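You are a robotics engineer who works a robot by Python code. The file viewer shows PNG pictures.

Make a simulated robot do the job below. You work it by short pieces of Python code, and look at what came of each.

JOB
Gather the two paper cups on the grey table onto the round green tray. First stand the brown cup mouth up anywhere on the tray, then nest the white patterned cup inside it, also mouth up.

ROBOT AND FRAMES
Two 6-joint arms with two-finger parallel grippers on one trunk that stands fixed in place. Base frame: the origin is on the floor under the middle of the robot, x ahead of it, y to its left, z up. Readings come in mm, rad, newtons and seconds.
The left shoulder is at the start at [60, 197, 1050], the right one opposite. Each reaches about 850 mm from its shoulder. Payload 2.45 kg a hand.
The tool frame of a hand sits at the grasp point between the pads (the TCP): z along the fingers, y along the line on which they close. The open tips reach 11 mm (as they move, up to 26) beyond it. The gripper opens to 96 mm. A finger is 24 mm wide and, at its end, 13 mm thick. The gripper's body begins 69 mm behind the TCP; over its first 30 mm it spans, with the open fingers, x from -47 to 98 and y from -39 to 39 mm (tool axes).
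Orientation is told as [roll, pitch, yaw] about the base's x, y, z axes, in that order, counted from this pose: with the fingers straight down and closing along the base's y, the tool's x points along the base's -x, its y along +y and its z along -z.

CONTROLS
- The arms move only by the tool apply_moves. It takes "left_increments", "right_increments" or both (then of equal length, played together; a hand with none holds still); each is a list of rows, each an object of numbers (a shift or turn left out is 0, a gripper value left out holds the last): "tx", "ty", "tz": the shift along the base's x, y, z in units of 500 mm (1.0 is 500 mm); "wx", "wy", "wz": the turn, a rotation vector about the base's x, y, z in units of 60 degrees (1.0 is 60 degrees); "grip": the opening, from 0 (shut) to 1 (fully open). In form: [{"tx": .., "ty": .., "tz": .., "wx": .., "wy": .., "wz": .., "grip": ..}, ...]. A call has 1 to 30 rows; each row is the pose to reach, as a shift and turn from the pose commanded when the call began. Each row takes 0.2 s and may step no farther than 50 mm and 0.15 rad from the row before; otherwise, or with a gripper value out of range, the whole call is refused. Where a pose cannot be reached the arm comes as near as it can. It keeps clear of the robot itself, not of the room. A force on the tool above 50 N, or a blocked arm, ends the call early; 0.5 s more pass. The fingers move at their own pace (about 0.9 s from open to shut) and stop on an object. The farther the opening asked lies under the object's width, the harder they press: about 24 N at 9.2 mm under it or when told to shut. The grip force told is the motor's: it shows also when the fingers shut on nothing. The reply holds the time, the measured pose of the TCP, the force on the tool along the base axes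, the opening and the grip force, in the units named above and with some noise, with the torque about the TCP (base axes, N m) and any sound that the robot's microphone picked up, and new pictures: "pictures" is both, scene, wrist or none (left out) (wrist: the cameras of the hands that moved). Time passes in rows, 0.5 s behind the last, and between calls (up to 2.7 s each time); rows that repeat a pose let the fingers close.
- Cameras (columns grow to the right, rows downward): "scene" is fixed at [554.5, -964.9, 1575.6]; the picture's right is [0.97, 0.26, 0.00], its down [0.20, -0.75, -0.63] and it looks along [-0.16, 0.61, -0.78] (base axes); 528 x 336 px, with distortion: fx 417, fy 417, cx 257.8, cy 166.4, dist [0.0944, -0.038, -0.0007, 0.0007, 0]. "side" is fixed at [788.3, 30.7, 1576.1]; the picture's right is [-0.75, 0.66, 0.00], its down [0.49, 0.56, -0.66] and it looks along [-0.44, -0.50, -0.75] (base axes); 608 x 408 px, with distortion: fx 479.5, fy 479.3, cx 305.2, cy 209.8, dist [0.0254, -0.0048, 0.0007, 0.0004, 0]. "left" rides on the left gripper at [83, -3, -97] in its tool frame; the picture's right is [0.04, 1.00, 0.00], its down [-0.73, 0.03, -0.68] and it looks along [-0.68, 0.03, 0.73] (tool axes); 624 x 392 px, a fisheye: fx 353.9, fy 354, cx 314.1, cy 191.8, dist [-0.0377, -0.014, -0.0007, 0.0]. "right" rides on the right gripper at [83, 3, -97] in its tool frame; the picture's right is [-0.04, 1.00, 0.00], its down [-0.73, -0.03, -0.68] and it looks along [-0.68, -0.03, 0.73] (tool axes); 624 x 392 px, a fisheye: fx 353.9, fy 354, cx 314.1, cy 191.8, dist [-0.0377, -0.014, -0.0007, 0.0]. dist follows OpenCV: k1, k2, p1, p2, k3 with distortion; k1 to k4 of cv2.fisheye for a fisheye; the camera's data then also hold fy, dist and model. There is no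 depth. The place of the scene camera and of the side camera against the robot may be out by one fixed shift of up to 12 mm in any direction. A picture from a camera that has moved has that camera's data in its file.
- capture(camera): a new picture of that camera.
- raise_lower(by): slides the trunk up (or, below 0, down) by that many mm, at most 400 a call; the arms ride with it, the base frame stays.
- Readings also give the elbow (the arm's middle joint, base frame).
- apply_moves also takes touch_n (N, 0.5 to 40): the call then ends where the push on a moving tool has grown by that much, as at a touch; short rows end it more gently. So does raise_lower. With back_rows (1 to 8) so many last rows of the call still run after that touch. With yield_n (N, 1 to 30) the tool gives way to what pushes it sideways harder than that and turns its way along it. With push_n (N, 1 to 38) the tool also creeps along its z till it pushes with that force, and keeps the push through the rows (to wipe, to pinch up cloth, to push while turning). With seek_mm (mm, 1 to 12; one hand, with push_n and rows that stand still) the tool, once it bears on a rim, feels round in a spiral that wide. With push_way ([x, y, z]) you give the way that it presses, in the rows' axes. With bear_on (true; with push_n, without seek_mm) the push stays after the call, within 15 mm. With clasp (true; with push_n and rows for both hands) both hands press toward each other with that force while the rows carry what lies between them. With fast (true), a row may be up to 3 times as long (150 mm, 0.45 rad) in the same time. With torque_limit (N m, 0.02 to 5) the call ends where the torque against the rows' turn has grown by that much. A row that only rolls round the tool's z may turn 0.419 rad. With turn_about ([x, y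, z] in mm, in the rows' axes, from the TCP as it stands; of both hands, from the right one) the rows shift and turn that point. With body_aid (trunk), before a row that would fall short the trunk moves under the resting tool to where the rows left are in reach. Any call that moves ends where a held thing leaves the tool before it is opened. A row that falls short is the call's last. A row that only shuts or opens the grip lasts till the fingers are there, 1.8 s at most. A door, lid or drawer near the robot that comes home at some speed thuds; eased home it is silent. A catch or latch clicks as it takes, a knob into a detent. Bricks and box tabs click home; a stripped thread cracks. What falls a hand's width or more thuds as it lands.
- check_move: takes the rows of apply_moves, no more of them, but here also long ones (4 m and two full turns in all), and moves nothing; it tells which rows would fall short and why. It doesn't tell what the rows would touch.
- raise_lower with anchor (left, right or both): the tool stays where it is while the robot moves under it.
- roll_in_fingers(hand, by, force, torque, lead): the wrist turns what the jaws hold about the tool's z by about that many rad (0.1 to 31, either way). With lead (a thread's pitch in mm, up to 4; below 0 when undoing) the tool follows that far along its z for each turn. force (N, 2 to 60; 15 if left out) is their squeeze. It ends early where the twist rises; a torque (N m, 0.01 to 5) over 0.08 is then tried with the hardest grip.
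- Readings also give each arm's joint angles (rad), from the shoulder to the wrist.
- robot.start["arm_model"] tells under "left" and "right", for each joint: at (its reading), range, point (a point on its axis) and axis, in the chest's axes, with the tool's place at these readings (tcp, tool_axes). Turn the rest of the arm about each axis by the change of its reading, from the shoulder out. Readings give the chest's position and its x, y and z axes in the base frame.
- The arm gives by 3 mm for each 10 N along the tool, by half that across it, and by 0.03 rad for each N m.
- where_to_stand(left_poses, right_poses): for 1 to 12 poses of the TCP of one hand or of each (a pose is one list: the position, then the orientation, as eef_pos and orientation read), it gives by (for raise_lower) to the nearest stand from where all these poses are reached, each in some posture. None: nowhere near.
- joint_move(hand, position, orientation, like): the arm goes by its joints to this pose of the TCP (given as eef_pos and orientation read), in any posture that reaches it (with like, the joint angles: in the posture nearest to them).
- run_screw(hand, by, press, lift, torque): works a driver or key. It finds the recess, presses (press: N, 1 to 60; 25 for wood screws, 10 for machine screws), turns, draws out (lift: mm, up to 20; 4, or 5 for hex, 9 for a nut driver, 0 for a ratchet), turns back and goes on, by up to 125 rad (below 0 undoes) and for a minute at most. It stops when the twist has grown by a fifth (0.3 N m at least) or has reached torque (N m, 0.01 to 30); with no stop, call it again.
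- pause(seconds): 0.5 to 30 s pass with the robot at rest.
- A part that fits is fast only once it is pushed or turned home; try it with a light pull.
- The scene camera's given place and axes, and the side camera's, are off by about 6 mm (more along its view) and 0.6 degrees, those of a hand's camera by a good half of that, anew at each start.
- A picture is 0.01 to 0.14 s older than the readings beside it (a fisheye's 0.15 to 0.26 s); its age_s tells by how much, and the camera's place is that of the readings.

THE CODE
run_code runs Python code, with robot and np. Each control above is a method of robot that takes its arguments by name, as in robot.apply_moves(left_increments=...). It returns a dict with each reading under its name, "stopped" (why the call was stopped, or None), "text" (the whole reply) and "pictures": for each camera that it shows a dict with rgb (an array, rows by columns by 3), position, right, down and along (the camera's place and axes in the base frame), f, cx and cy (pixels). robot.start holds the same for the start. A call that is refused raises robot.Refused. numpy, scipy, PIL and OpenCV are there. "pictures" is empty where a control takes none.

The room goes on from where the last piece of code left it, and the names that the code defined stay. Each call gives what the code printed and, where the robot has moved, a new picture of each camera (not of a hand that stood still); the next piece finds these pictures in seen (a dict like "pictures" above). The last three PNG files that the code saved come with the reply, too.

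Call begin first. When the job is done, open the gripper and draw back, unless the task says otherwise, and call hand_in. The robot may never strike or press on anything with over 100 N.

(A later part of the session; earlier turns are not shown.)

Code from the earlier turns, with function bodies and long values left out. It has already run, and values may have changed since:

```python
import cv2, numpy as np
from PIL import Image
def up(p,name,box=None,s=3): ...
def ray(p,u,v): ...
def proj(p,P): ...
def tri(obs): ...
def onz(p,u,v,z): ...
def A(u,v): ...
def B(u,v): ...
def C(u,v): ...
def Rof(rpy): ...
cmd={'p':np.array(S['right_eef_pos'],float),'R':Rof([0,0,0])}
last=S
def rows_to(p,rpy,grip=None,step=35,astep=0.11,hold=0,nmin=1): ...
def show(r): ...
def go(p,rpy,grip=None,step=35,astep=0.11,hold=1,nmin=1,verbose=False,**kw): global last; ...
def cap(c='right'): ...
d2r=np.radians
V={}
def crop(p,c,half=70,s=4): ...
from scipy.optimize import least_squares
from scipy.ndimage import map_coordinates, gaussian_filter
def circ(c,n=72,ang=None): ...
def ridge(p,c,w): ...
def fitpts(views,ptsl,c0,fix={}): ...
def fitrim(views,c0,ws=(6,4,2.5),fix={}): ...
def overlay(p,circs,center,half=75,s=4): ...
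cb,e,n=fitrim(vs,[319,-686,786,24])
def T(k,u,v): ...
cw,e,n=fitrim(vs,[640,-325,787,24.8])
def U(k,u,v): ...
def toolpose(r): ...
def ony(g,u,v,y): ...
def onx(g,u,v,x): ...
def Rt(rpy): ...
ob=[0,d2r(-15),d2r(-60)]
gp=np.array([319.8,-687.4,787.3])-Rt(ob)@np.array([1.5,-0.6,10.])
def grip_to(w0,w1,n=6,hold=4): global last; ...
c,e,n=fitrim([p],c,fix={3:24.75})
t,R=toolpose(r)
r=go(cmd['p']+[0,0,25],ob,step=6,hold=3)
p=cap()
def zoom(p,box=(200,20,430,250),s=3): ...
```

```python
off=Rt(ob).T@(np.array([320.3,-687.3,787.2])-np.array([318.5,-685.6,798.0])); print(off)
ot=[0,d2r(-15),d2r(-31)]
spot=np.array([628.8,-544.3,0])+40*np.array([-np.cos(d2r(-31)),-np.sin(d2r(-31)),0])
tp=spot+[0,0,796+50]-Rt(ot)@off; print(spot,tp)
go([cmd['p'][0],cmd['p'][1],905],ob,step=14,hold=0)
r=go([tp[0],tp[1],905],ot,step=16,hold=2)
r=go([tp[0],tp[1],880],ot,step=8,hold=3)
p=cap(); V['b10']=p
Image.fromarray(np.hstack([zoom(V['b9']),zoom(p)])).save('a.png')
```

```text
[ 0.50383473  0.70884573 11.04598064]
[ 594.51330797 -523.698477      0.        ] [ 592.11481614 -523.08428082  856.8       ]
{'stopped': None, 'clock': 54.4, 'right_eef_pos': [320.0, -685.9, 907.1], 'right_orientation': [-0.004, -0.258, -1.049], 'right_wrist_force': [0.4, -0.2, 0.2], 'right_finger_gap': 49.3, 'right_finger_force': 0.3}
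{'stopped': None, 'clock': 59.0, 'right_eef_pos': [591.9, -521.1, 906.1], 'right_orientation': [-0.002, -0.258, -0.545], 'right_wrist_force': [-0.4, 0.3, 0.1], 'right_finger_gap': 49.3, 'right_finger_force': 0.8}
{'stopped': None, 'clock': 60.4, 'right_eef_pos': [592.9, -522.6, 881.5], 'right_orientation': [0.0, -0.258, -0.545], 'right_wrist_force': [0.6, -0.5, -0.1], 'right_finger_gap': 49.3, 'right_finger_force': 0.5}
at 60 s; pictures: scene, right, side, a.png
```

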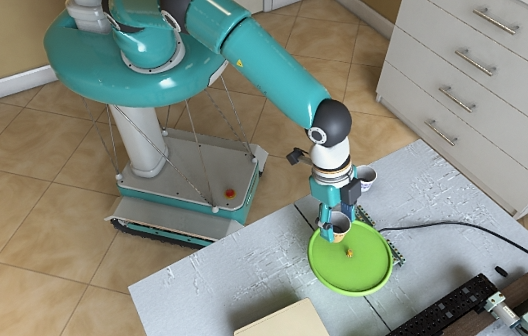

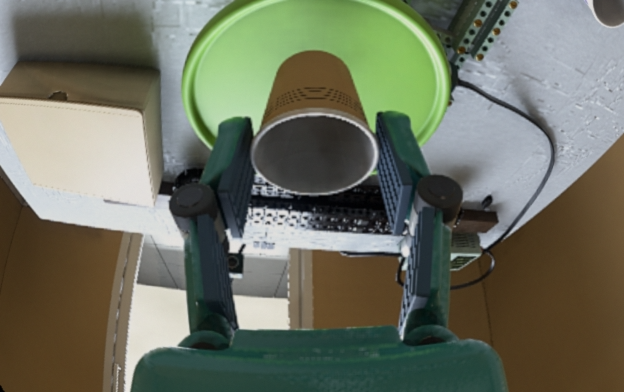

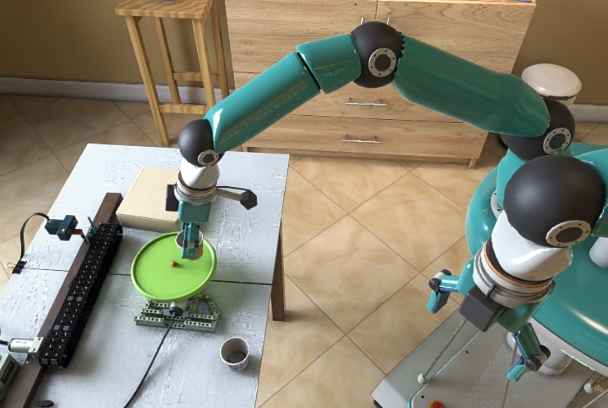

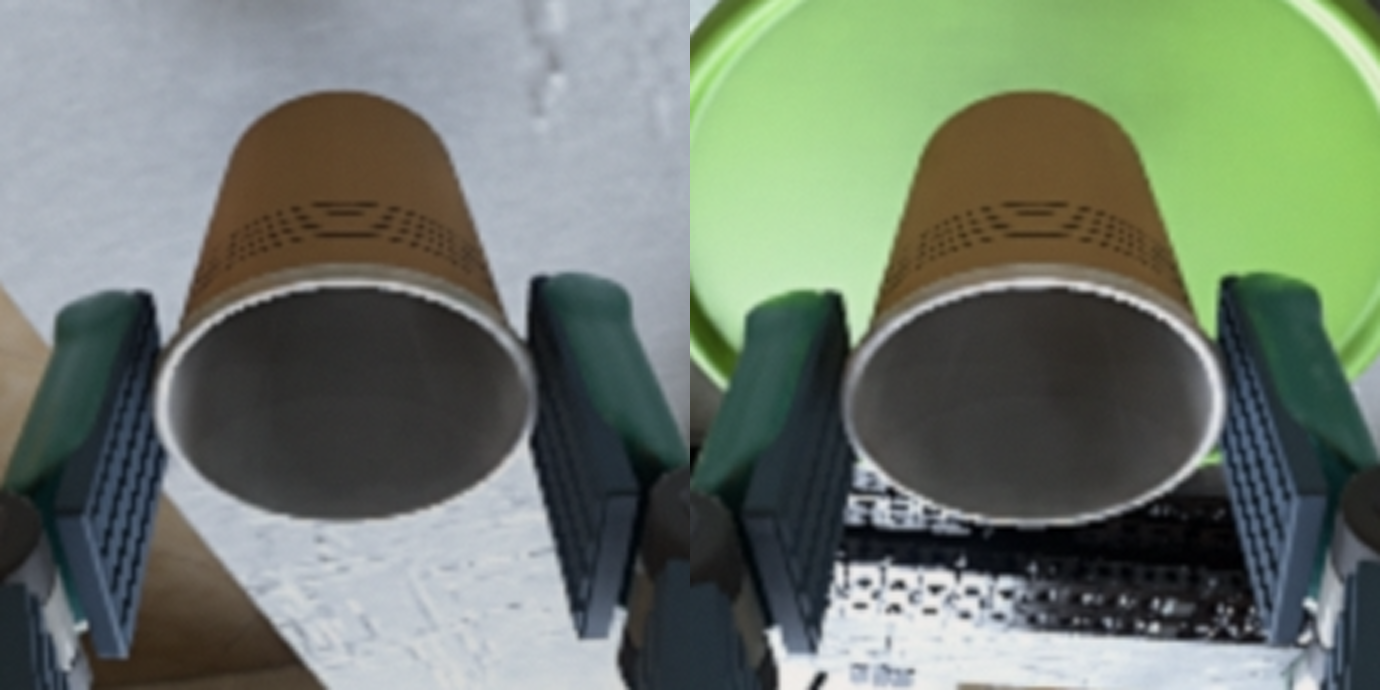

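```python
def shift(pa,pb,box=(285,82,345,120)):
    a=cv2.cvtColor(pa['rgb'],cv2.COLOR_RGB2GRAY).astype(np.float32);b=cv2.cvtColor(pb['rgb'],cv2.COLOR_RGB2GRAY).astype(np.float32)
    x0,y0,x1,y1=box;m=8
    A_=cv2.resize(a[y0:y1,x0:x1],None,fx=4,fy=4,interpolation=cv2.INTER_CUBIC);B_=cv2.resize(b[y0-m:y1+m,x0-m:x1+m],None,fx=4,fy=4,interpolation=cv2.INTER_CUBIC)
    R_=cv2.matchTemplate(B_,A_,cv2.TM_CCOEFF_NORMED);_,s,_,loc=cv2.minMaxLoc(R_)
    return loc[0]/4-m,loc[1]/4-m,round(s,2)
ref=V['b10'];ims=[]
for z in [864,861,859,857,855.5,854]:
    r=go([tp[0],tp[1],z],ot,step=5,hold=3)
    p=cap(); s=shift(ref,p); print(z,s,r.get('right_mean force'))
    ims.append(zoom(p,(230,10,400,200),2))
    if s[1]>=1 or abs(s[0])>1: break
V['b11']=p
Image.fromarray(np.hstack(ims[-4:])).save('a.png')
```

```text
{'stopped': None, 'clock': 61.9, 'right_eef_pos': [592.6, -522.2, 863.5], 'right_orientation': [0.0, -0.258, -0.545], 'right_wrist_force': [-0.8, 0.0, -0.5], 'right_finger_gap': 49.3, 'right_finger_force': 0.5}
864 (0.0, 0.0, 1.0) [0.5, -0.07, -0.38]
{'stopped': None, 'clock': 62.8, 'right_eef_pos': [592.1, -522.3, 861.2], 'right_orientation': [0.0, -0.258, -0.545], 'right_wrist_force': [-0.5, 0.4, -0.6], 'right_finger_gap': 49.3, 'right_finger_force': 0.7}
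861 (0.0, 0.0, 1.0) [0.02, 0.04, 0.23]
{'stopped': None, 'clock': 63.7, 'right_eef_pos': [591.8, -523.2, 859.7], 'right_orientation': [0.0, -0.258, -0.545], 'right_wrist_force': [-0.2, -0.8, -0.2], 'right_finger_gap': 49.3, 'right_finger_force': 0.9}
859 (0.0, 0.0, 1.0) [-0.1, -0.26, -0.22]
{'stopped': None, 'clock': 64.6, 'right_eef_pos': [592.2, -523.0, 858.1], 'right_orientation': [0.0, -0.258, -0.545], 'right_wrist_force': [-0.8, -0.5, 0.3], 'right_finger_gap': 49.3, 'right_finger_force': 0.8}
857 (0.0, 0.0, 0.99) [0.13, 0.13, 0.34]
{'stopped': None, 'clock': 65.7, 'right_eef_pos': [591.3, -522.4, 854.2], 'right_orientation': [0.0, -0.258, -0.545], 'right_wrist_force': [-0.2, -0.3, 0.7], 'right_finger_gap': 49.3, 'right_finger_force': 0.3}
855.5 (0.0, 0.0, 0.99) [0.01, 0.02, 0.04]
{'stopped': None, 'clock': 66.6, 'right_eef_pos': [591.6, -521.1, 855.9], 'right_orientation': [0.0, -0.258, -0.545], 'right_wrist_force': [-0.5, 0.4, 0.2], 'right_finger_gap': 49.3, 'right_finger_force': 0.9}
854 (0.0, 0.0, 0.99) [-0.26, -0.07, -0.27]
at 67 s; pictures: scene, right, side, a.png
```

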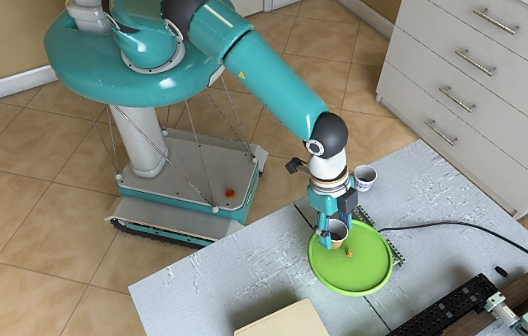

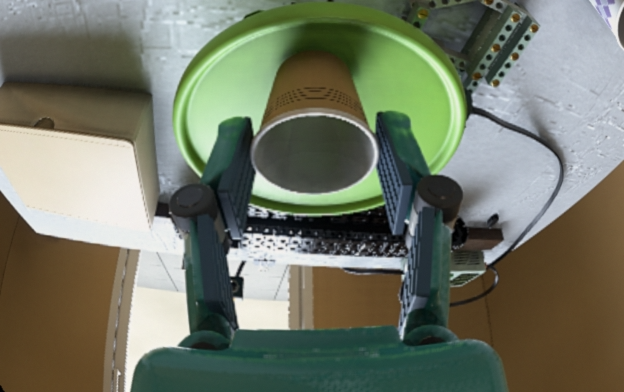

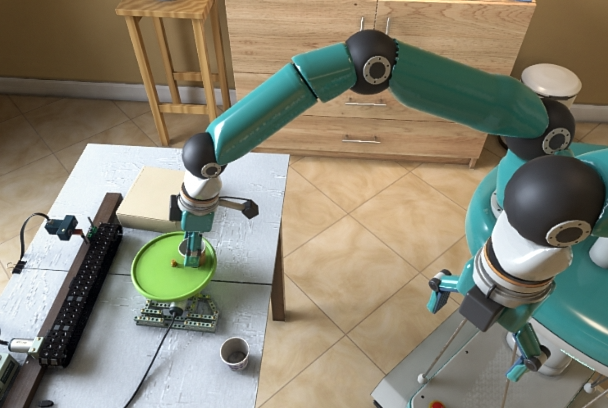

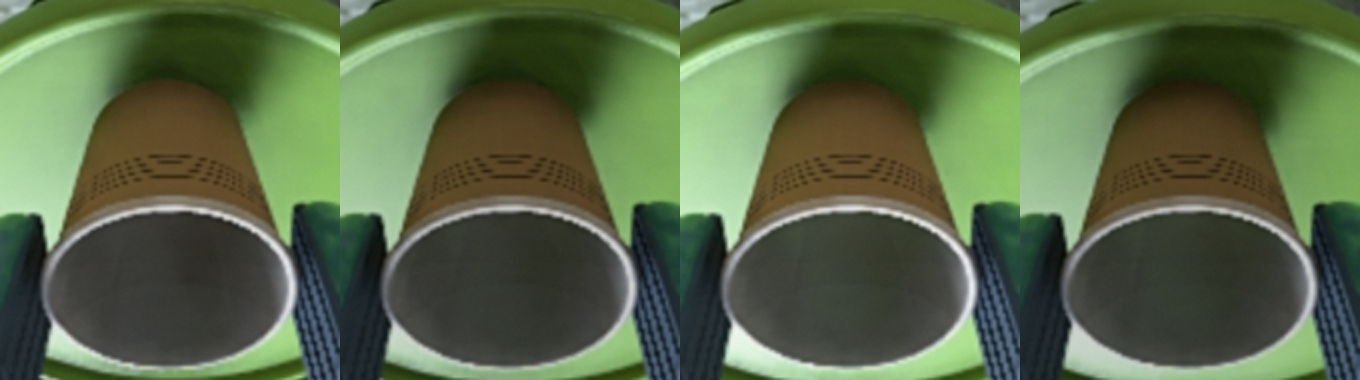

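```python
ims=[]
for z in [852.5,851,849.5,848]:
    r=go([tp[0],tp[1],z],ot,step=5,hold=3)
    p=cap(); s=shift(ref,p); print(z,s,r.get('right_mean force'))
    ims.append(zoom(p,(230,10,400,200),2))
    if s[1]>=0.75 or abs(s[0])>1 or r['right_mean force'][2]>1.2: break
V['b11']=p
Image.fromarray(np.hstack(ims[-4:])).save('a.png')
```

```text
{'stopped': None, 'clock': 68.1, 'right_eef_pos': [592.3, -522.2, 853.5], 'right_orientation': [0.001, -0.258, -0.537], 'right_wrist_force': [0.3, 0.3, -0.2], 'right_finger_gap': 49.0, 'right_finger_force': 0.1}
852.5 (0.0, 1.0, 0.92) [0.06, -0.08, 0.71]
at 68 s; pictures: scene, side, a.png
```

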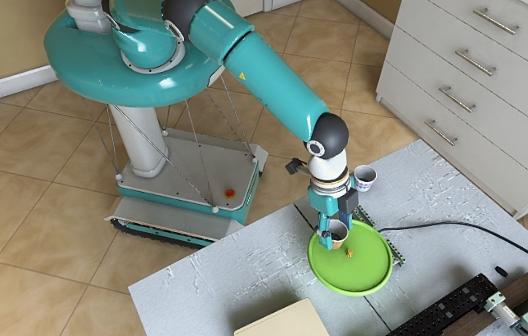

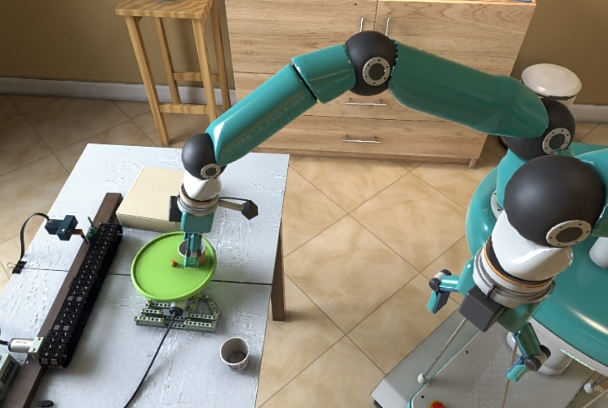

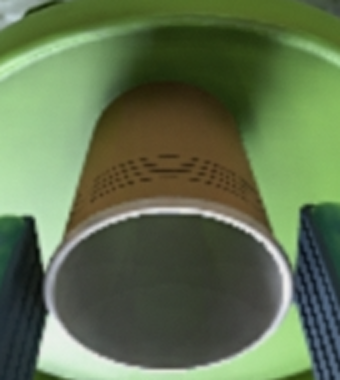

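```python
r=grip_to(49,76,n=6,hold=3)
p=cap(); V['c0']=p
c0,e,n=fitrim([p],[594.5,-523.5,843,24.75],fix={3:24.75});print(c0,e,n)
r=go([tp[0],tp[1],900],ot,step=10,hold=4)
V['c1']=cap()
c1,e,n=fitrim([V['c1']],c0,fix={3:24.75});print(c1,e,n)
Image.fromarray(np.hstack([overlay(V[k],[c],c[:3]-[0,0,10],110,3) for k,c in [('c0',c0),('c1',c1)]])).save('a.png')
```

```text
{'stopped': None, 'clock': 71.5, 'right_eef_pos': [591.9, -523.7, 852.2], 'right_orientation': [0.003, -0.262, -0.54], 'right_wrist_force': [0.2, 0.1, -0.1], 'right_finger_gap': 75.6, 'right_finger_force': 0.1}
[ 596.87 -524.62  840.44   24.75] 0.49 [57]
{'stopped': None, 'clock': 73.4, 'right_eef_pos': [592.1, -523.1, 899.5], 'right_orientation': [0.004, -0.262, -0.54], 'right_wrist_force': [-0.2, -0.3, -0.2], 'right_finger_gap': 75.6, 'right_finger_force': 0.1}
[ 596.58 -527.27  838.24   24.75] 0.52 [59]
at 73 s; pictures: scene, right, side, a.png
```

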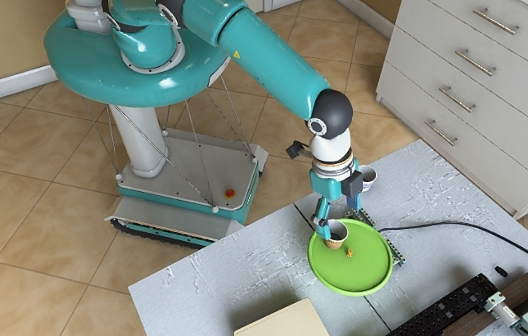

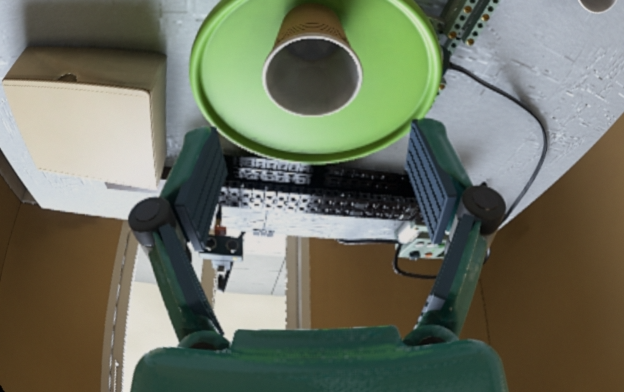

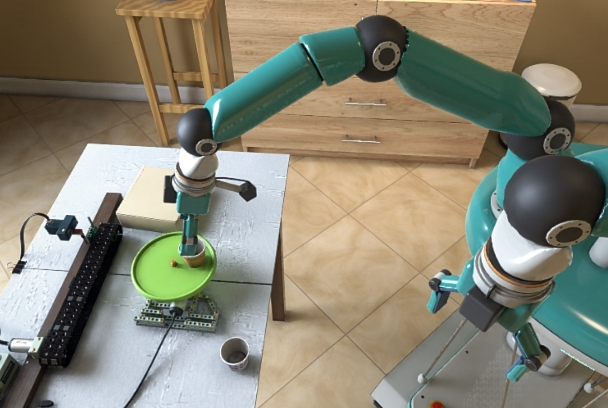

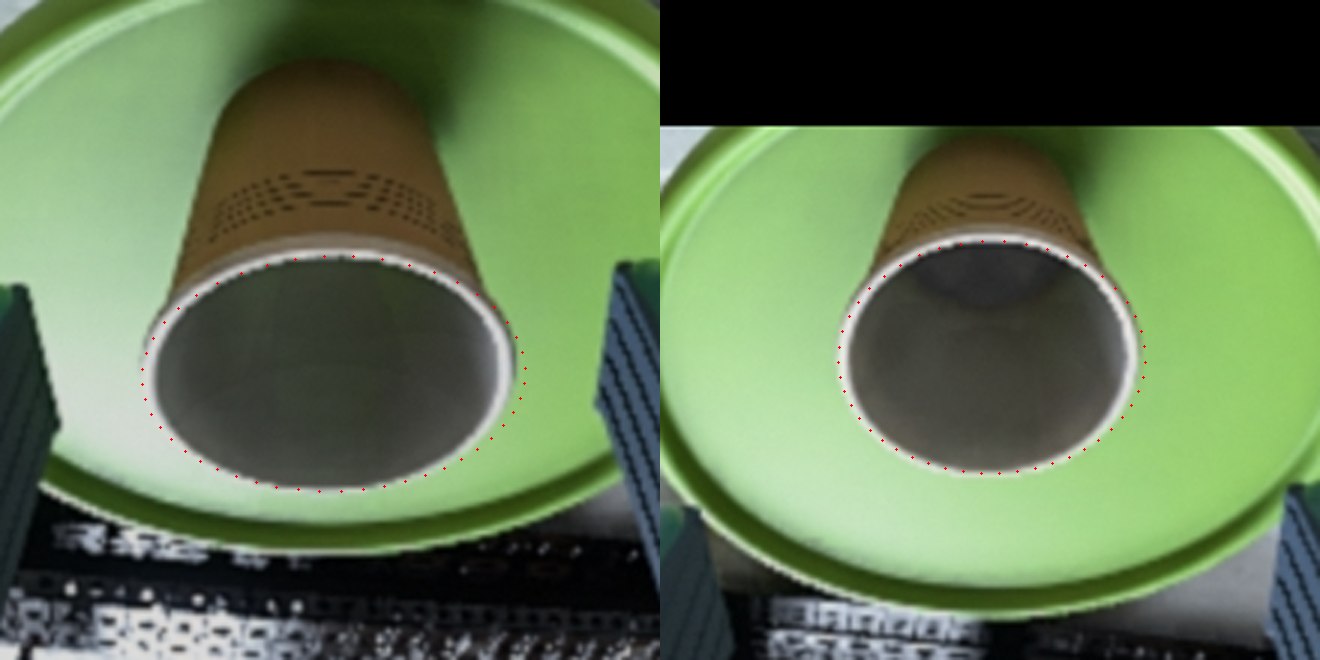

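```python
def ell(c,n=72):
    a=np.linspace(0,2*np.pi,n,endpoint=False); r=c[3]+c[4]*np.cos(2*a)+c[5]*np.sin(2*a)
    return np.stack([c[0]+r*np.cos(a),c[1]+r*np.sin(a),np.full(n,c[2])],1)
def ridge2(p,c,w):
    uv=proj(p,ell(c)); t=np.roll(uv,-1,0)-np.roll(uv,1,0); t/=np.linalg.norm(t,axis=1)[:,None]; n=np.stack([t[:,1],-t[:,0]],1)
    g=p['rgb'].astype(float).min(2); g=gaussian_filter(g,0.7)-gaussian_filter(g,2.2)
    s=np.arange(-w,w+.01,.2); pts=[]
    for q,m in zip(uv,n):
        L=q+s[:,None]*m; val=map_coordinates(g,[L[:,1],L[:,0]],order=3,mode='nearest'); i=val.argmax()
        if 0<i<len(s)-1 and val[i]>6: pts.append(L[i])
    return np.array(pts)
def fitell(views,c0,fix={},ws=(8,5,3)):
    c=np.array(list(c0)+[0,0],float)[:6]
    for i,v in fix.items(): c[i]=v
    free=[i for i in range(6) if i not in fix]
    for w in ws:
        rays=[np.array([ray(p,*q)[1] for q in ridge2(p,c,w)]) for p in views]
        def res(x):
            cc=c.copy();cc[free]=x;out=[]
            for p,D in zip(views,rays):
                o=p['position'];X=o+D*((cc[2]-o[2])/D[:,2])[:,None]
                a=np.arctan2(X[:,1]-cc[1],X[:,0]-cc[0])
                out.append(np.hypot(X[:,0]-cc[0],X[:,1]-cc[1])-(cc[3]+cc[4]*np.cos(2*a)+cc[5]*np.sin(2*a)))
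            return np.concatenate(out)
        r=least_squares(res,c[free],loss='soft_l1',f_scale=0.4); c[free]=r.x
    print(c.round(2),'oval amp %.2f long axis %.0f deg'%(np.hypot(c[4],c[5]),np.degrees(np.arctan2(c[5],c[4])/2)),'err %.2f'%np.median(np.abs(r.fun)),[len(x) for x in rays])
    return c
def overlay2(p,cs,center,half=75,s=4):
    im,(u0,v0)=crop(p,center,half,s); im=im.copy()
    for c in cs:
        for q in proj(p,ell(c,48)):
            cv2.circle(im,(int(round((q[0]-u0+.5)*s-.5)),int(round((q[1]-v0+.5)*s-.5))),1,(255,0,0),-1)
    return im
robot.pause(seconds=5)
V['c2']=cap()
go([590,-520,905],[0,d2r(0),d2r(-31)],hold=4); V['c3']=cap()
go([575,-530,900],[0,d2r(-8),d2r(10)],hold=4); V['c4']=cap()
ce=fitell([V[k] for k in ['c2','c3','c4']],[595,-524,843,24.5])
for k in ['c0','c1','c2','c3','c4']: print(k,end=' ');fitell([V[k]],ce,fix={2:ce[2]})
print('before'); 
for k in ['b3','b5','b6','b7','b8']: print(k,end=' ');fitell([V[k]],cb,fix={2:787.1})
Image.fromarray(np.hstack([overlay2(V[k],[ce],ce[:3]-[0,0,10],70,4) for k in ['c2','c3','c4']])).save('a.png')
```

```text
{'stopped': None, 'clock': 80.1, 'right_eef_pos': [589.7, -518.3, 906.1], 'right_orientation': [0.003, 0.003, -0.538], 'right_wrist_force': [0.1, 0.9, -0.5], 'right_finger_gap': 75.6, 'right_finger_force': 0.0}
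{'stopped': None, 'clock': 82.4, 'right_eef_pos': [575.4, -527.8, 902.1], 'right_orientation': [-0.001, -0.135, 0.169], 'right_wrist_force': [0.5, -0.3, -0.1], 'right_finger_gap': 75.6, 'right_finger_force': 0.1}
[ 5.9311e+02 -5.2554e+02  8.4286e+02  2.3520e+01  4.0000e-01 -9.8000e-01] oval amp 1.06 long axis -34 deg err 0.27 [72, 72, 72]
c0 [ 5.9366e+02 -5.2366e+02  8.4286e+02  2.3470e+01  3.7000e-01 -1.0700e+00] oval amp 1.13 long axis -36 deg err 0.08 [72]
c1 [ 5.9294e+02 -5.2580e+02  8.4286e+02  2.3480e+01  3.4000e-01 -9.9000e-01] oval amp 1.05 long axis -36 deg err 0.05 [72]
c2 [ 5.9306e+02 -5.2578e+02  8.4286e+02  2.3500e+01  3.6000e-01 -9.9000e-01] oval amp 1.06 long axis -35 deg err 0.09 [72]
c3 [ 5.9258e+02 -5.2446e+02  8.4286e+02  2.3560e+01  4.1000e-01 -9.4000e-01] oval amp 1.02 long axis -33 deg err 0.08 [72]
c4 [ 5.9338e+02 -5.2580e+02  8.4286e+02  2.3540e+01  4.9000e-01 -9.9000e-01] oval amp 1.10 long axis -32 deg err 0.10 [72]
before
b3 [ 3.1922e+02 -6.8729e+02  7.8710e+02  2.4660e+01 -1.4000e-01  7.0000e-02] oval amp 0.15 long axis 77 deg err 0.12 [72]
b5 [ 3.2014e+02 -6.8654e+02  7.8710e+02  2.4690e+01 -1.8000e-01 -1.5000e-01] oval amp 0.23 long axis -71 deg err 0.12 [72]
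b6 [ 3.2018e+02 -6.8861e+02  7.8710e+02  2.4930e+01 -1.3000e-01 -3.0000e-02] oval amp 0.13 long axis -84 deg err 0.10 [72]
b7 [ 3.2060e+02 -6.8694e+02  7.8710e+02  2.4720e+01 -1.7000e-01 -5.0000e-02] oval amp 0.17 long axis -82 deg err 0.09 [72]
b8 [ 3.2073e+02 -6.8851e+02  7.8710e+02  2.4250e+01 -4.6000e-01 -4.9000e-01] oval amp 0.67 long axis -66 deg err 0.08 [72]
at 82 s; pictures: scene, right, side, a.png
```

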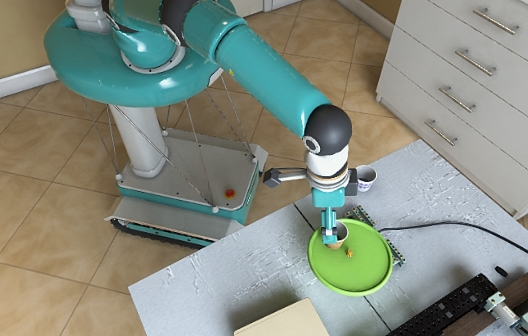

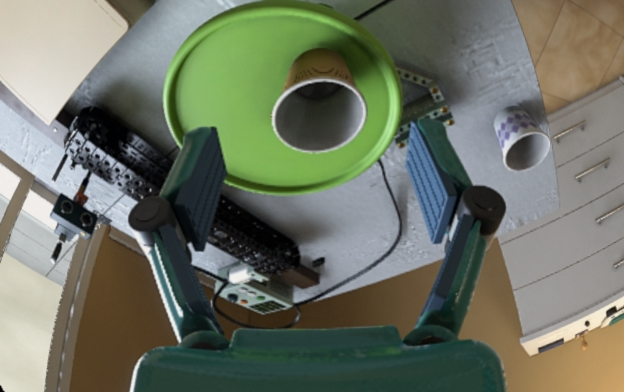

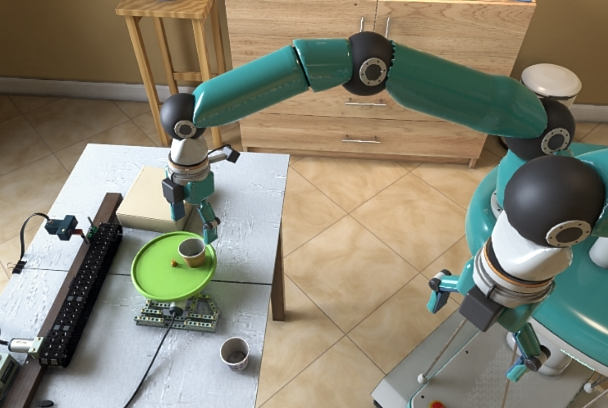

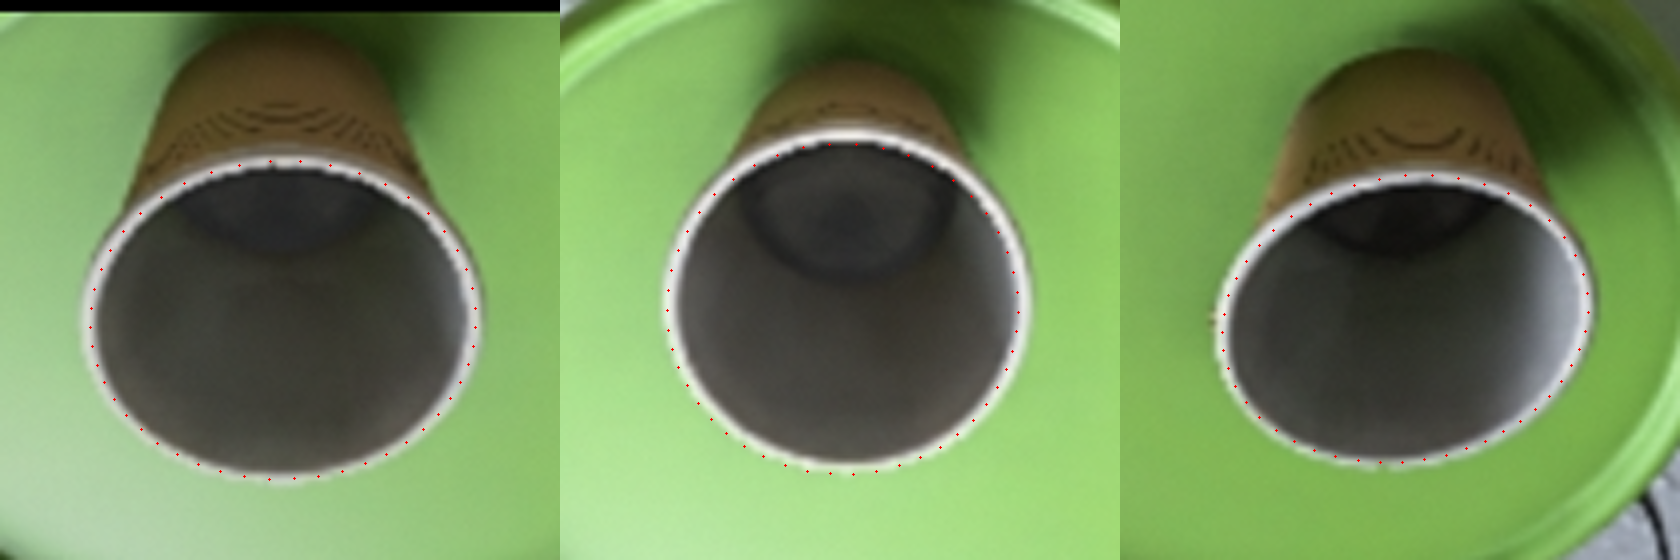

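```python
np.set_printoptions(suppress=True)
ow=[0,d2r(-15),d2r(-25)]
go([585,-470,915],ow,hold=0)
gw=cw[:3]-Rt(ow)@np.array([1.0,0,17.])
go([gw[0],gw[1],900],ow,hold=0)
r=go(gw+[0,0,45],ow,step=15,hold=4)
V['w4']=cap()
c=fitell([V['w4']],cw,fix={3:24.75})
Image.fromarray(overlay2(V['w4'],[c],c[:3]-[0,0,10],100,3)).save('a.png')
```

```text
{'stopped': None, 'clock': 84.7, 'right_eef_pos': [584.2, -469.7, 916.3], 'right_orientation': [-0.006, -0.262, -0.437], 'right_wrist_force': [-0.2, 0.1, 0.3], 'right_finger_gap': 75.6, 'right_finger_force': 0.1}
{'stopped': None, 'clock': 86.2, 'right_eef_pos': [635.9, -325.6, 901.0], 'right_orientation': [-0.006, -0.263, -0.438], 'right_wrist_force': [-0.1, -0.1, -0.5], 'right_finger_gap': 75.6, 'right_finger_force': 0.0}
{'stopped': None, 'clock': 87.9, 'right_eef_pos': [638.0, -325.5, 849.2], 'right_orientation': [-0.004, -0.263, -0.437], 'right_wrist_force': [-0.4, 0.1, 0.5], 'right_finger_gap': 75.6, 'right_finger_force': 0.1}
[ 641.61 -326.13  785.72   24.75   -0.09   -0.12] oval amp 0.15 long axis -64 deg err 0.08 [72]
at 88 s; pictures: scene, right, side, a.png
```

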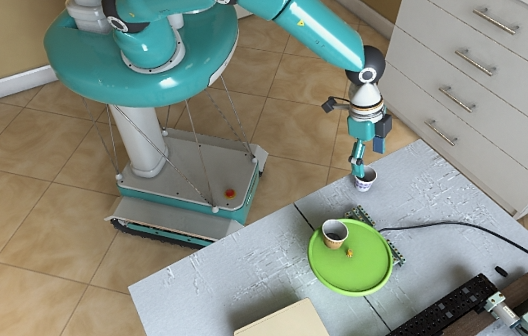

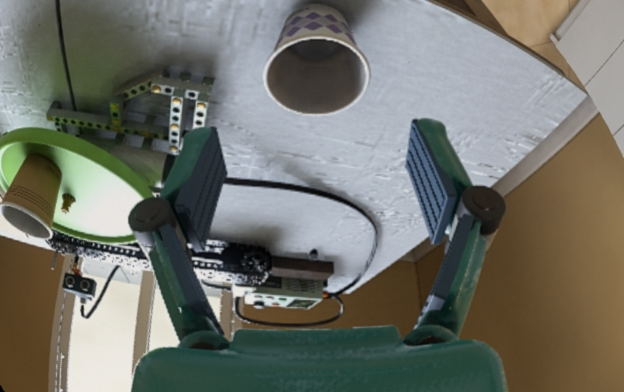

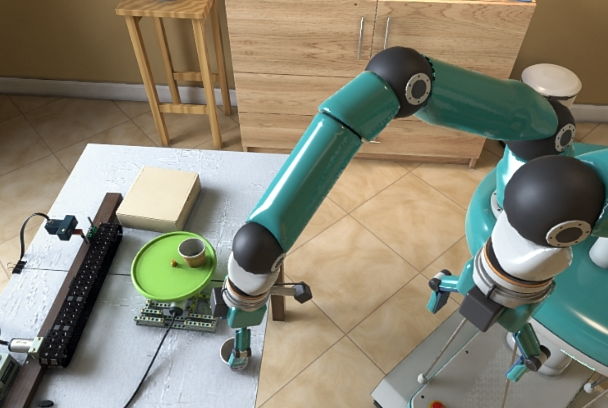

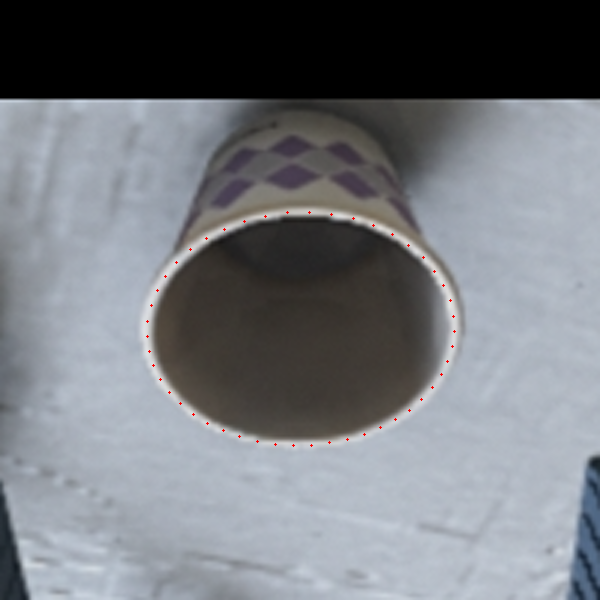

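```python
gw=np.array([641.5,-326.1,786.6])-Rt(ow)@np.array([1.0,0,16.5])
r=go(gw,ow,step=12,hold=3)
r=grip_to(76,55,n=4,hold=2)
V['w5']=cap()
c=fitell([V['w5']],cw,fix={3:24.75}); t,R=toolpose(r); print('in tool',R.T@(c[:3]-t))
Image.fromarray(zoom(V['w5'],s=4)).save('a.png')
```

```text
{'stopped': None, 'clock': 89.4, 'right_eef_pos': [636.7, -326.4, 802.4], 'right_orientation': [-0.004, -0.263, -0.437], 'right_wrist_force': [0.5, 0.2, 0.6], 'right_finger_gap': 75.6, 'right_finger_force': 0.1}
{'stopped': None, 'clock': 91.6, 'right_eef_pos': [636.7, -326.0, 802.6], 'right_orientation': [0.0, -0.265, -0.44], 'right_wrist_force': [0.6, 0.3, 0.8], 'right_finger_gap': 54.7, 'right_finger_force': 0.2}
[ 642.38 -328.78  788.23   24.75   -0.05   -0.26] oval amp 0.26 long axis -51 deg err 0.09 [72]
in tool [-2.34160926 -0.09090952 15.52092491]
at 92 s; pictures: scene, right, side, a.png
```

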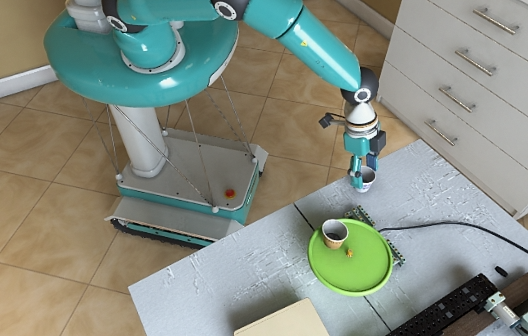

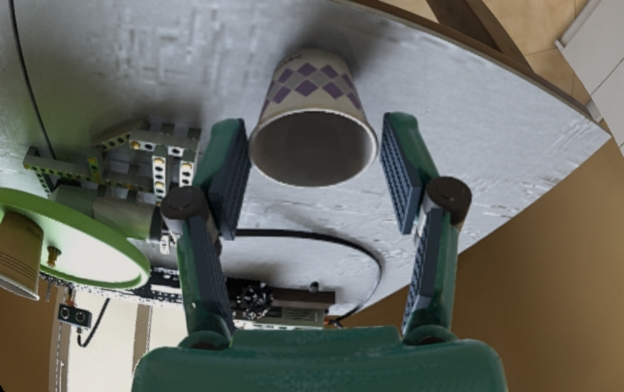

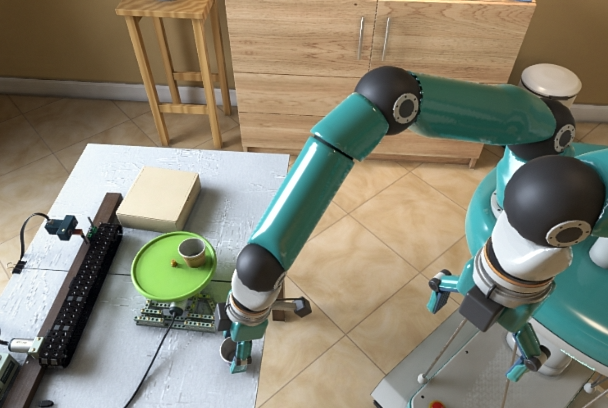

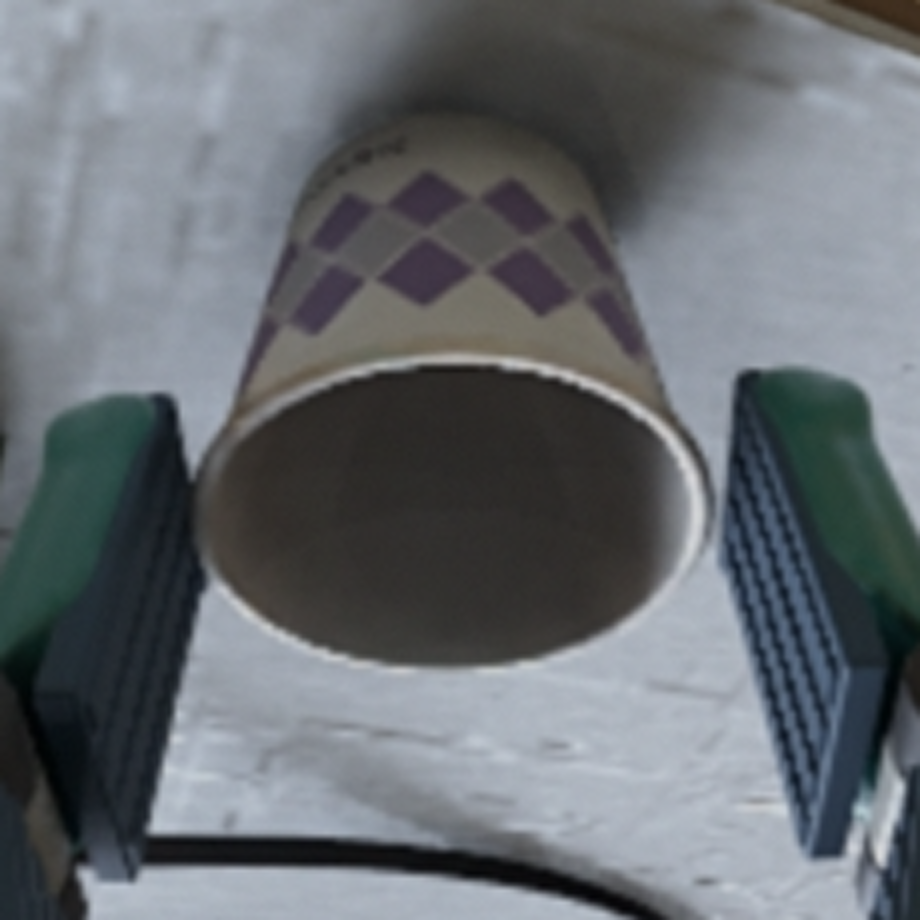

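```python
r=grip_to(55,51.3,n=1,hold=4)
ff=[robot.pause(seconds=0.5)['right_finger_force'] for _ in range(4)]; print(ff)
V['w6']=cap()
c=fitell([V['w6']],cw,fix={2:787})
Image.fromarray(np.hstack([zoom(V['w5']),zoom(V['w6'])])).save('a.png')
```

```text
{'stopped': None, 'clock': 92.8, 'right_eef_pos': [636.2, -325.8, 803.2], 'right_orientation': [0.0, -0.265, -0.44], 'right_wrist_force': [0.0, 0.3, 0.6], 'right_finger_gap': 50.8, 'right_finger_force': 0.1}
[0.1, 0.1, 0.0, 0.1]
[ 640.55 -327.73  787.     24.73    0.01   -0.31] oval amp 0.31 long axis -44 deg err 0.08 [67]
at 95 s; pictures: scene, right, side, a.png
```

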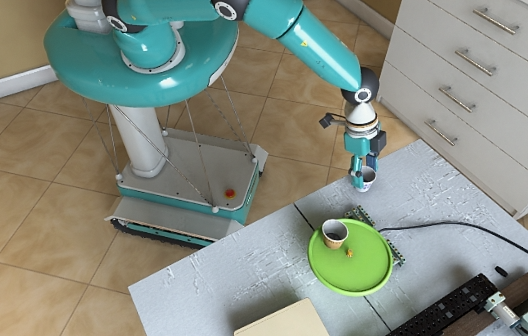

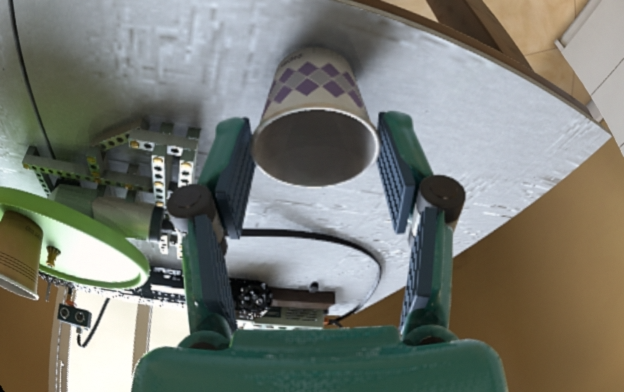

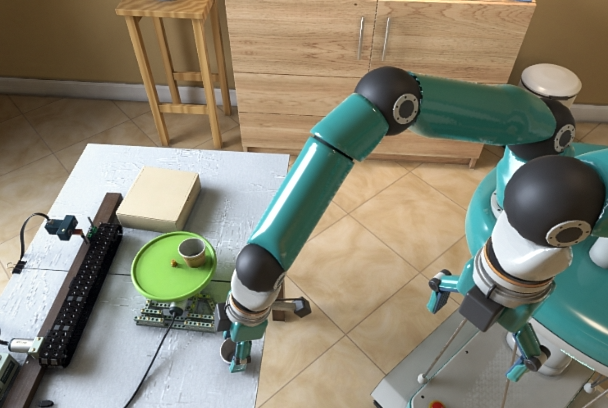

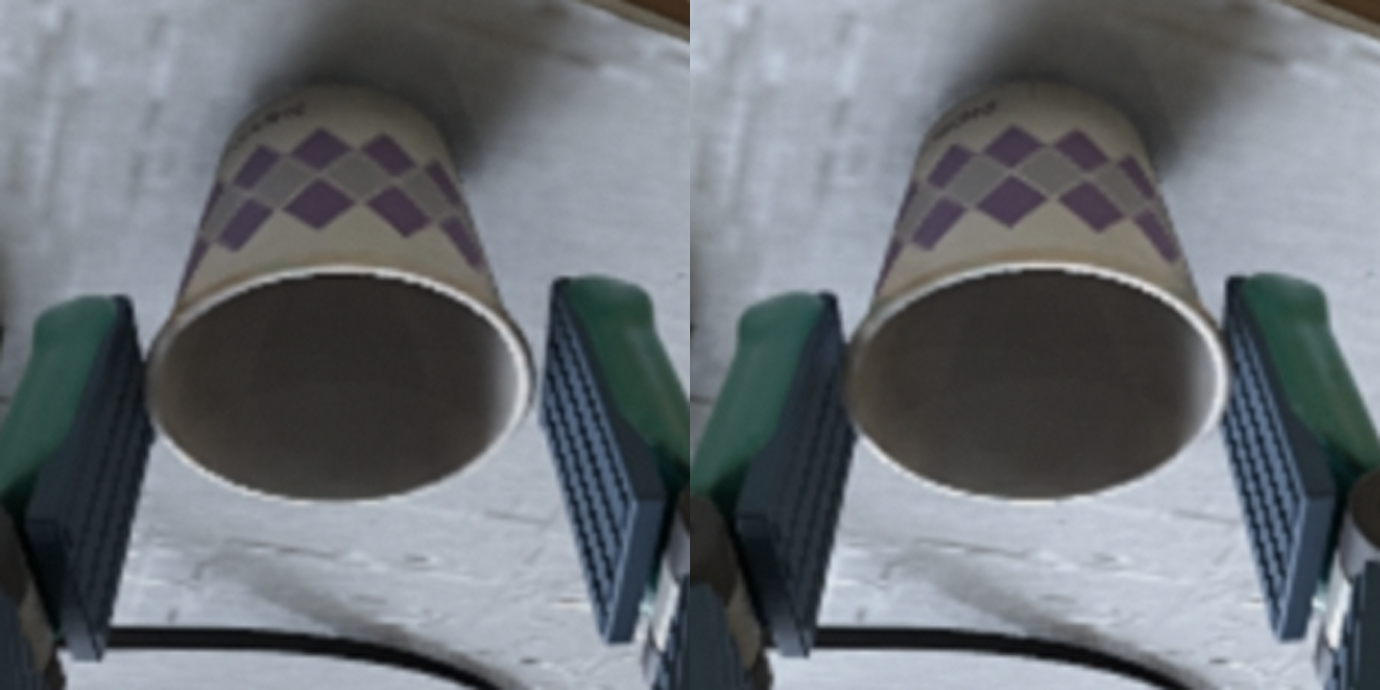

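```python
r=grip_to(51.3,50.5,n=1,hold=5)
ff=[(lambda q:(q['right_finger_gap'],q['right_finger_force']))(robot.pause(seconds=0.5)) for _ in range(4)]; print(ff)
V['w7']=cap()
c=fitell([V['w7']],cw,fix={2:787})
Image.fromarray(np.hstack([zoom(V['w6']),zoom(V['w7'])])).save('a.png')
```

```text
{'stopped': None, 'clock': 96.2, 'right_eef_pos': [636.2, -325.9, 803.3], 'right_orientation': [0.0, -0.265, -0.44], 'right_wrist_force': [-0.3, -0.3, 0.3], 'right_finger_gap': 50.8, 'right_finger_force': 0.2}
[(50.8, 0.1), (50.8, 0.1), (50.8, 0.0), (50.8, 0.0)]
[ 640.56 -327.72  787.     24.73   -0.     -0.32] oval amp 0.32 long axis -45 deg err 0.10 [67]
at 98 s; pictures: scene, side, a.png
```

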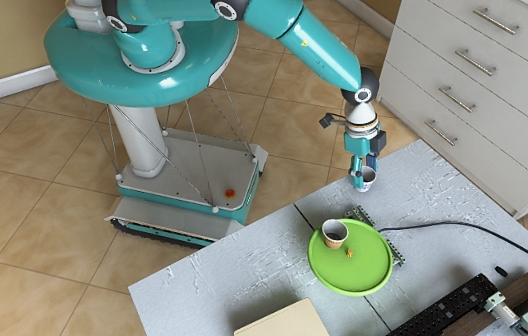

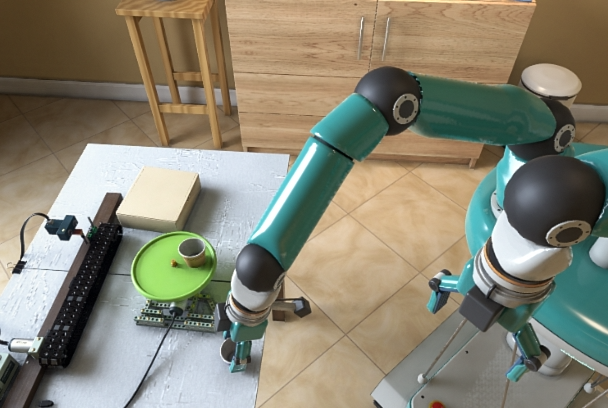

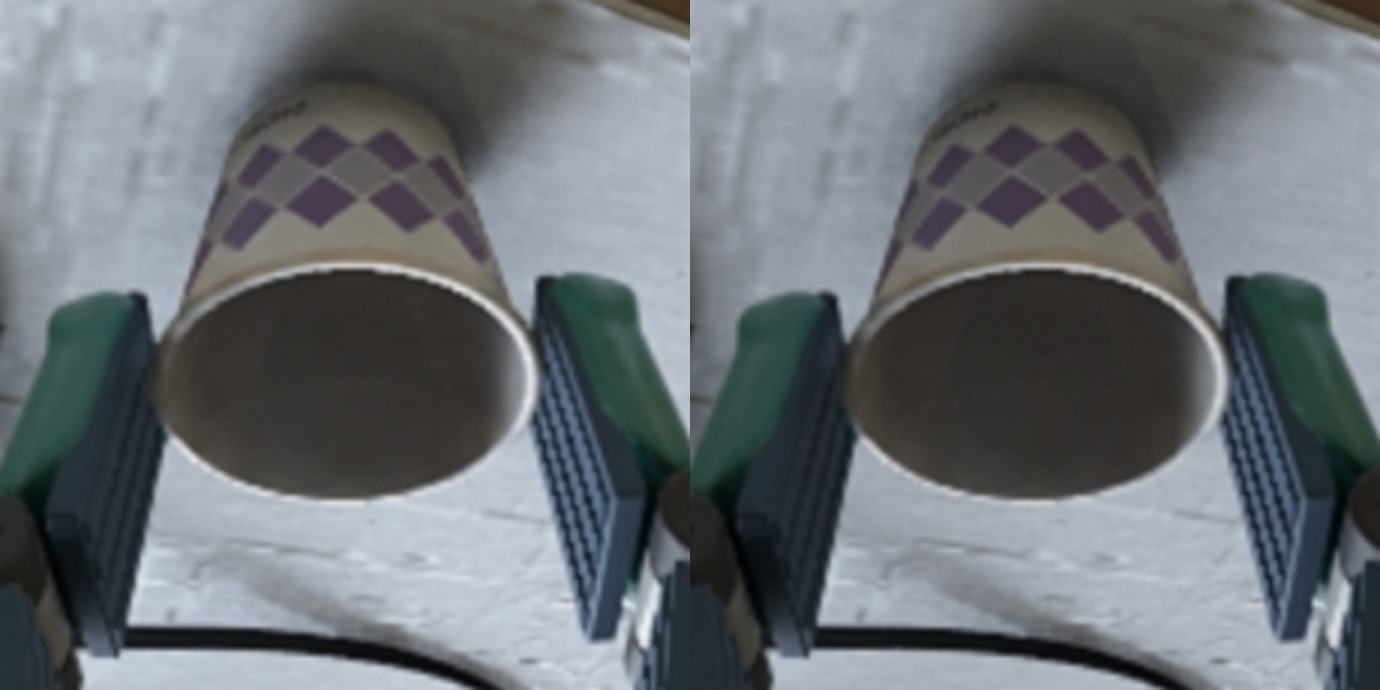

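```python
def regrip(w):
    grip_to(55,55,n=1,hold=2)
    r=grip_to(55,w,n=1,hold=4)
    ff=[(lambda q:(q['right_finger_gap'],q['right_finger_force']))(robot.pause(seconds=0.5)) for _ in range(4)]; print(ff)
regrip(50.3)
V['w7']=cap()
c=fitell([V['w7']],cw,fix={2:787})
Image.fromarray(np.hstack([zoom(V['w6']),zoom(V['w7'])])).save('a.png')
```

```text
{'stopped': None, 'clock': 99.0, 'right_eef_pos': [635.8, -326.2, 803.3], 'right_orientation': [-0.002, -0.265, -0.44], 'right_wrist_force': [1.4, -0.1, -0.2], 'right_finger_gap': 54.7, 'right_finger_force': 0.1}
{'stopped': None, 'clock': 100.4, 'right_eef_pos': [635.7, -325.6, 803.4], 'right_orientation': [-0.002, -0.263, -0.44], 'right_wrist_force': [-0.3, -0.3, -0.3], 'right_finger_gap': 50.3, 'right_finger_force': 1.1}
[(50.3, 0.4), (50.3, 0.6), (50.3, 0.8), (50.3, 0.2)]
[ 640.61 -327.85  787.     24.9     0.29   -0.15] oval amp 0.33 long axis -14 deg err 0.09 [66]
at 102 s; pictures: scene, side, a.png
```

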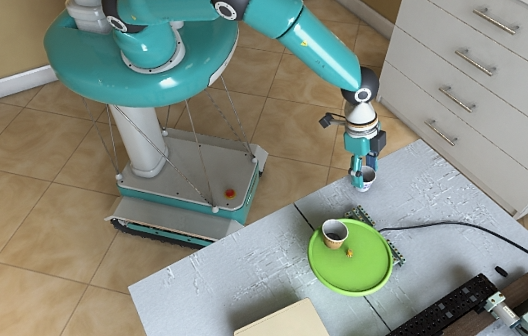

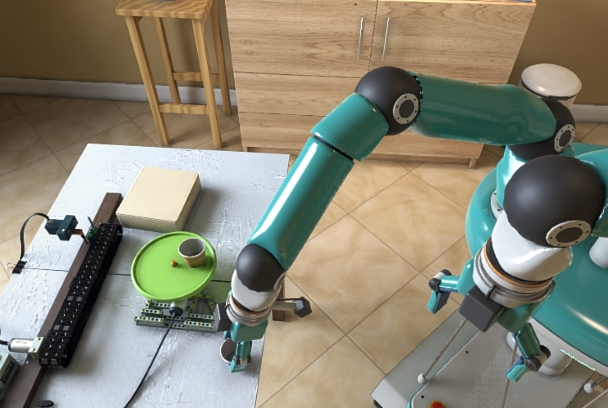

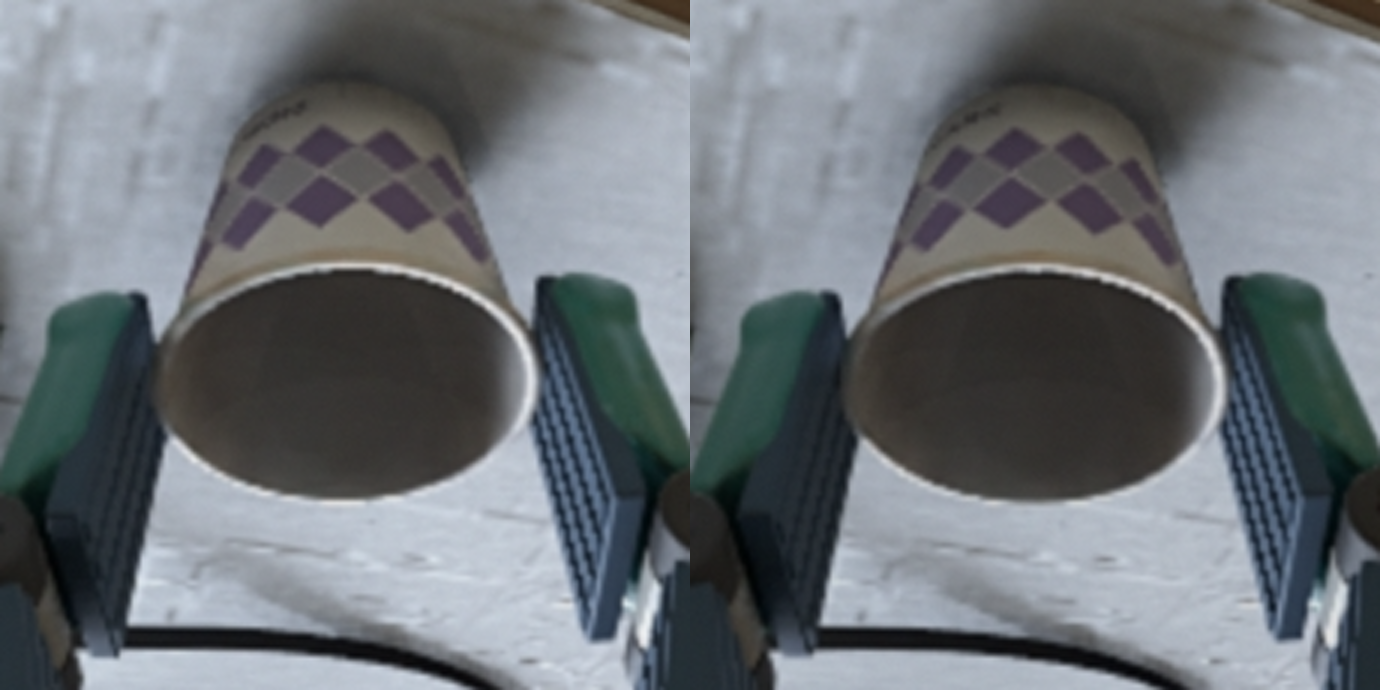

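```python
r=go(cmd['p']+[0,0,15],ow,step=4,hold=3)
robot.pause(seconds=2)
V['w8']=cap(); print(shift(V['w7'],V['w8'],(285,70,345,118)))
Image.fromarray(np.hstack([zoom(V['w7']),zoom(V['w8'])])).save('a.png')
```

```text
{'stopped': None, 'clock': 103.9, 'right_eef_pos': [638.5, -324.7, 817.7], 'right_orientation': [-0.002, -0.263, -0.437], 'right_wrist_force': [0.2, -0.2, -0.4], 'right_finger_gap': 50.3, 'right_finger_force': 0.8}
(0.0, 0.0, 0.99)
at 106 s; pictures: scene, right, side, a.png
```

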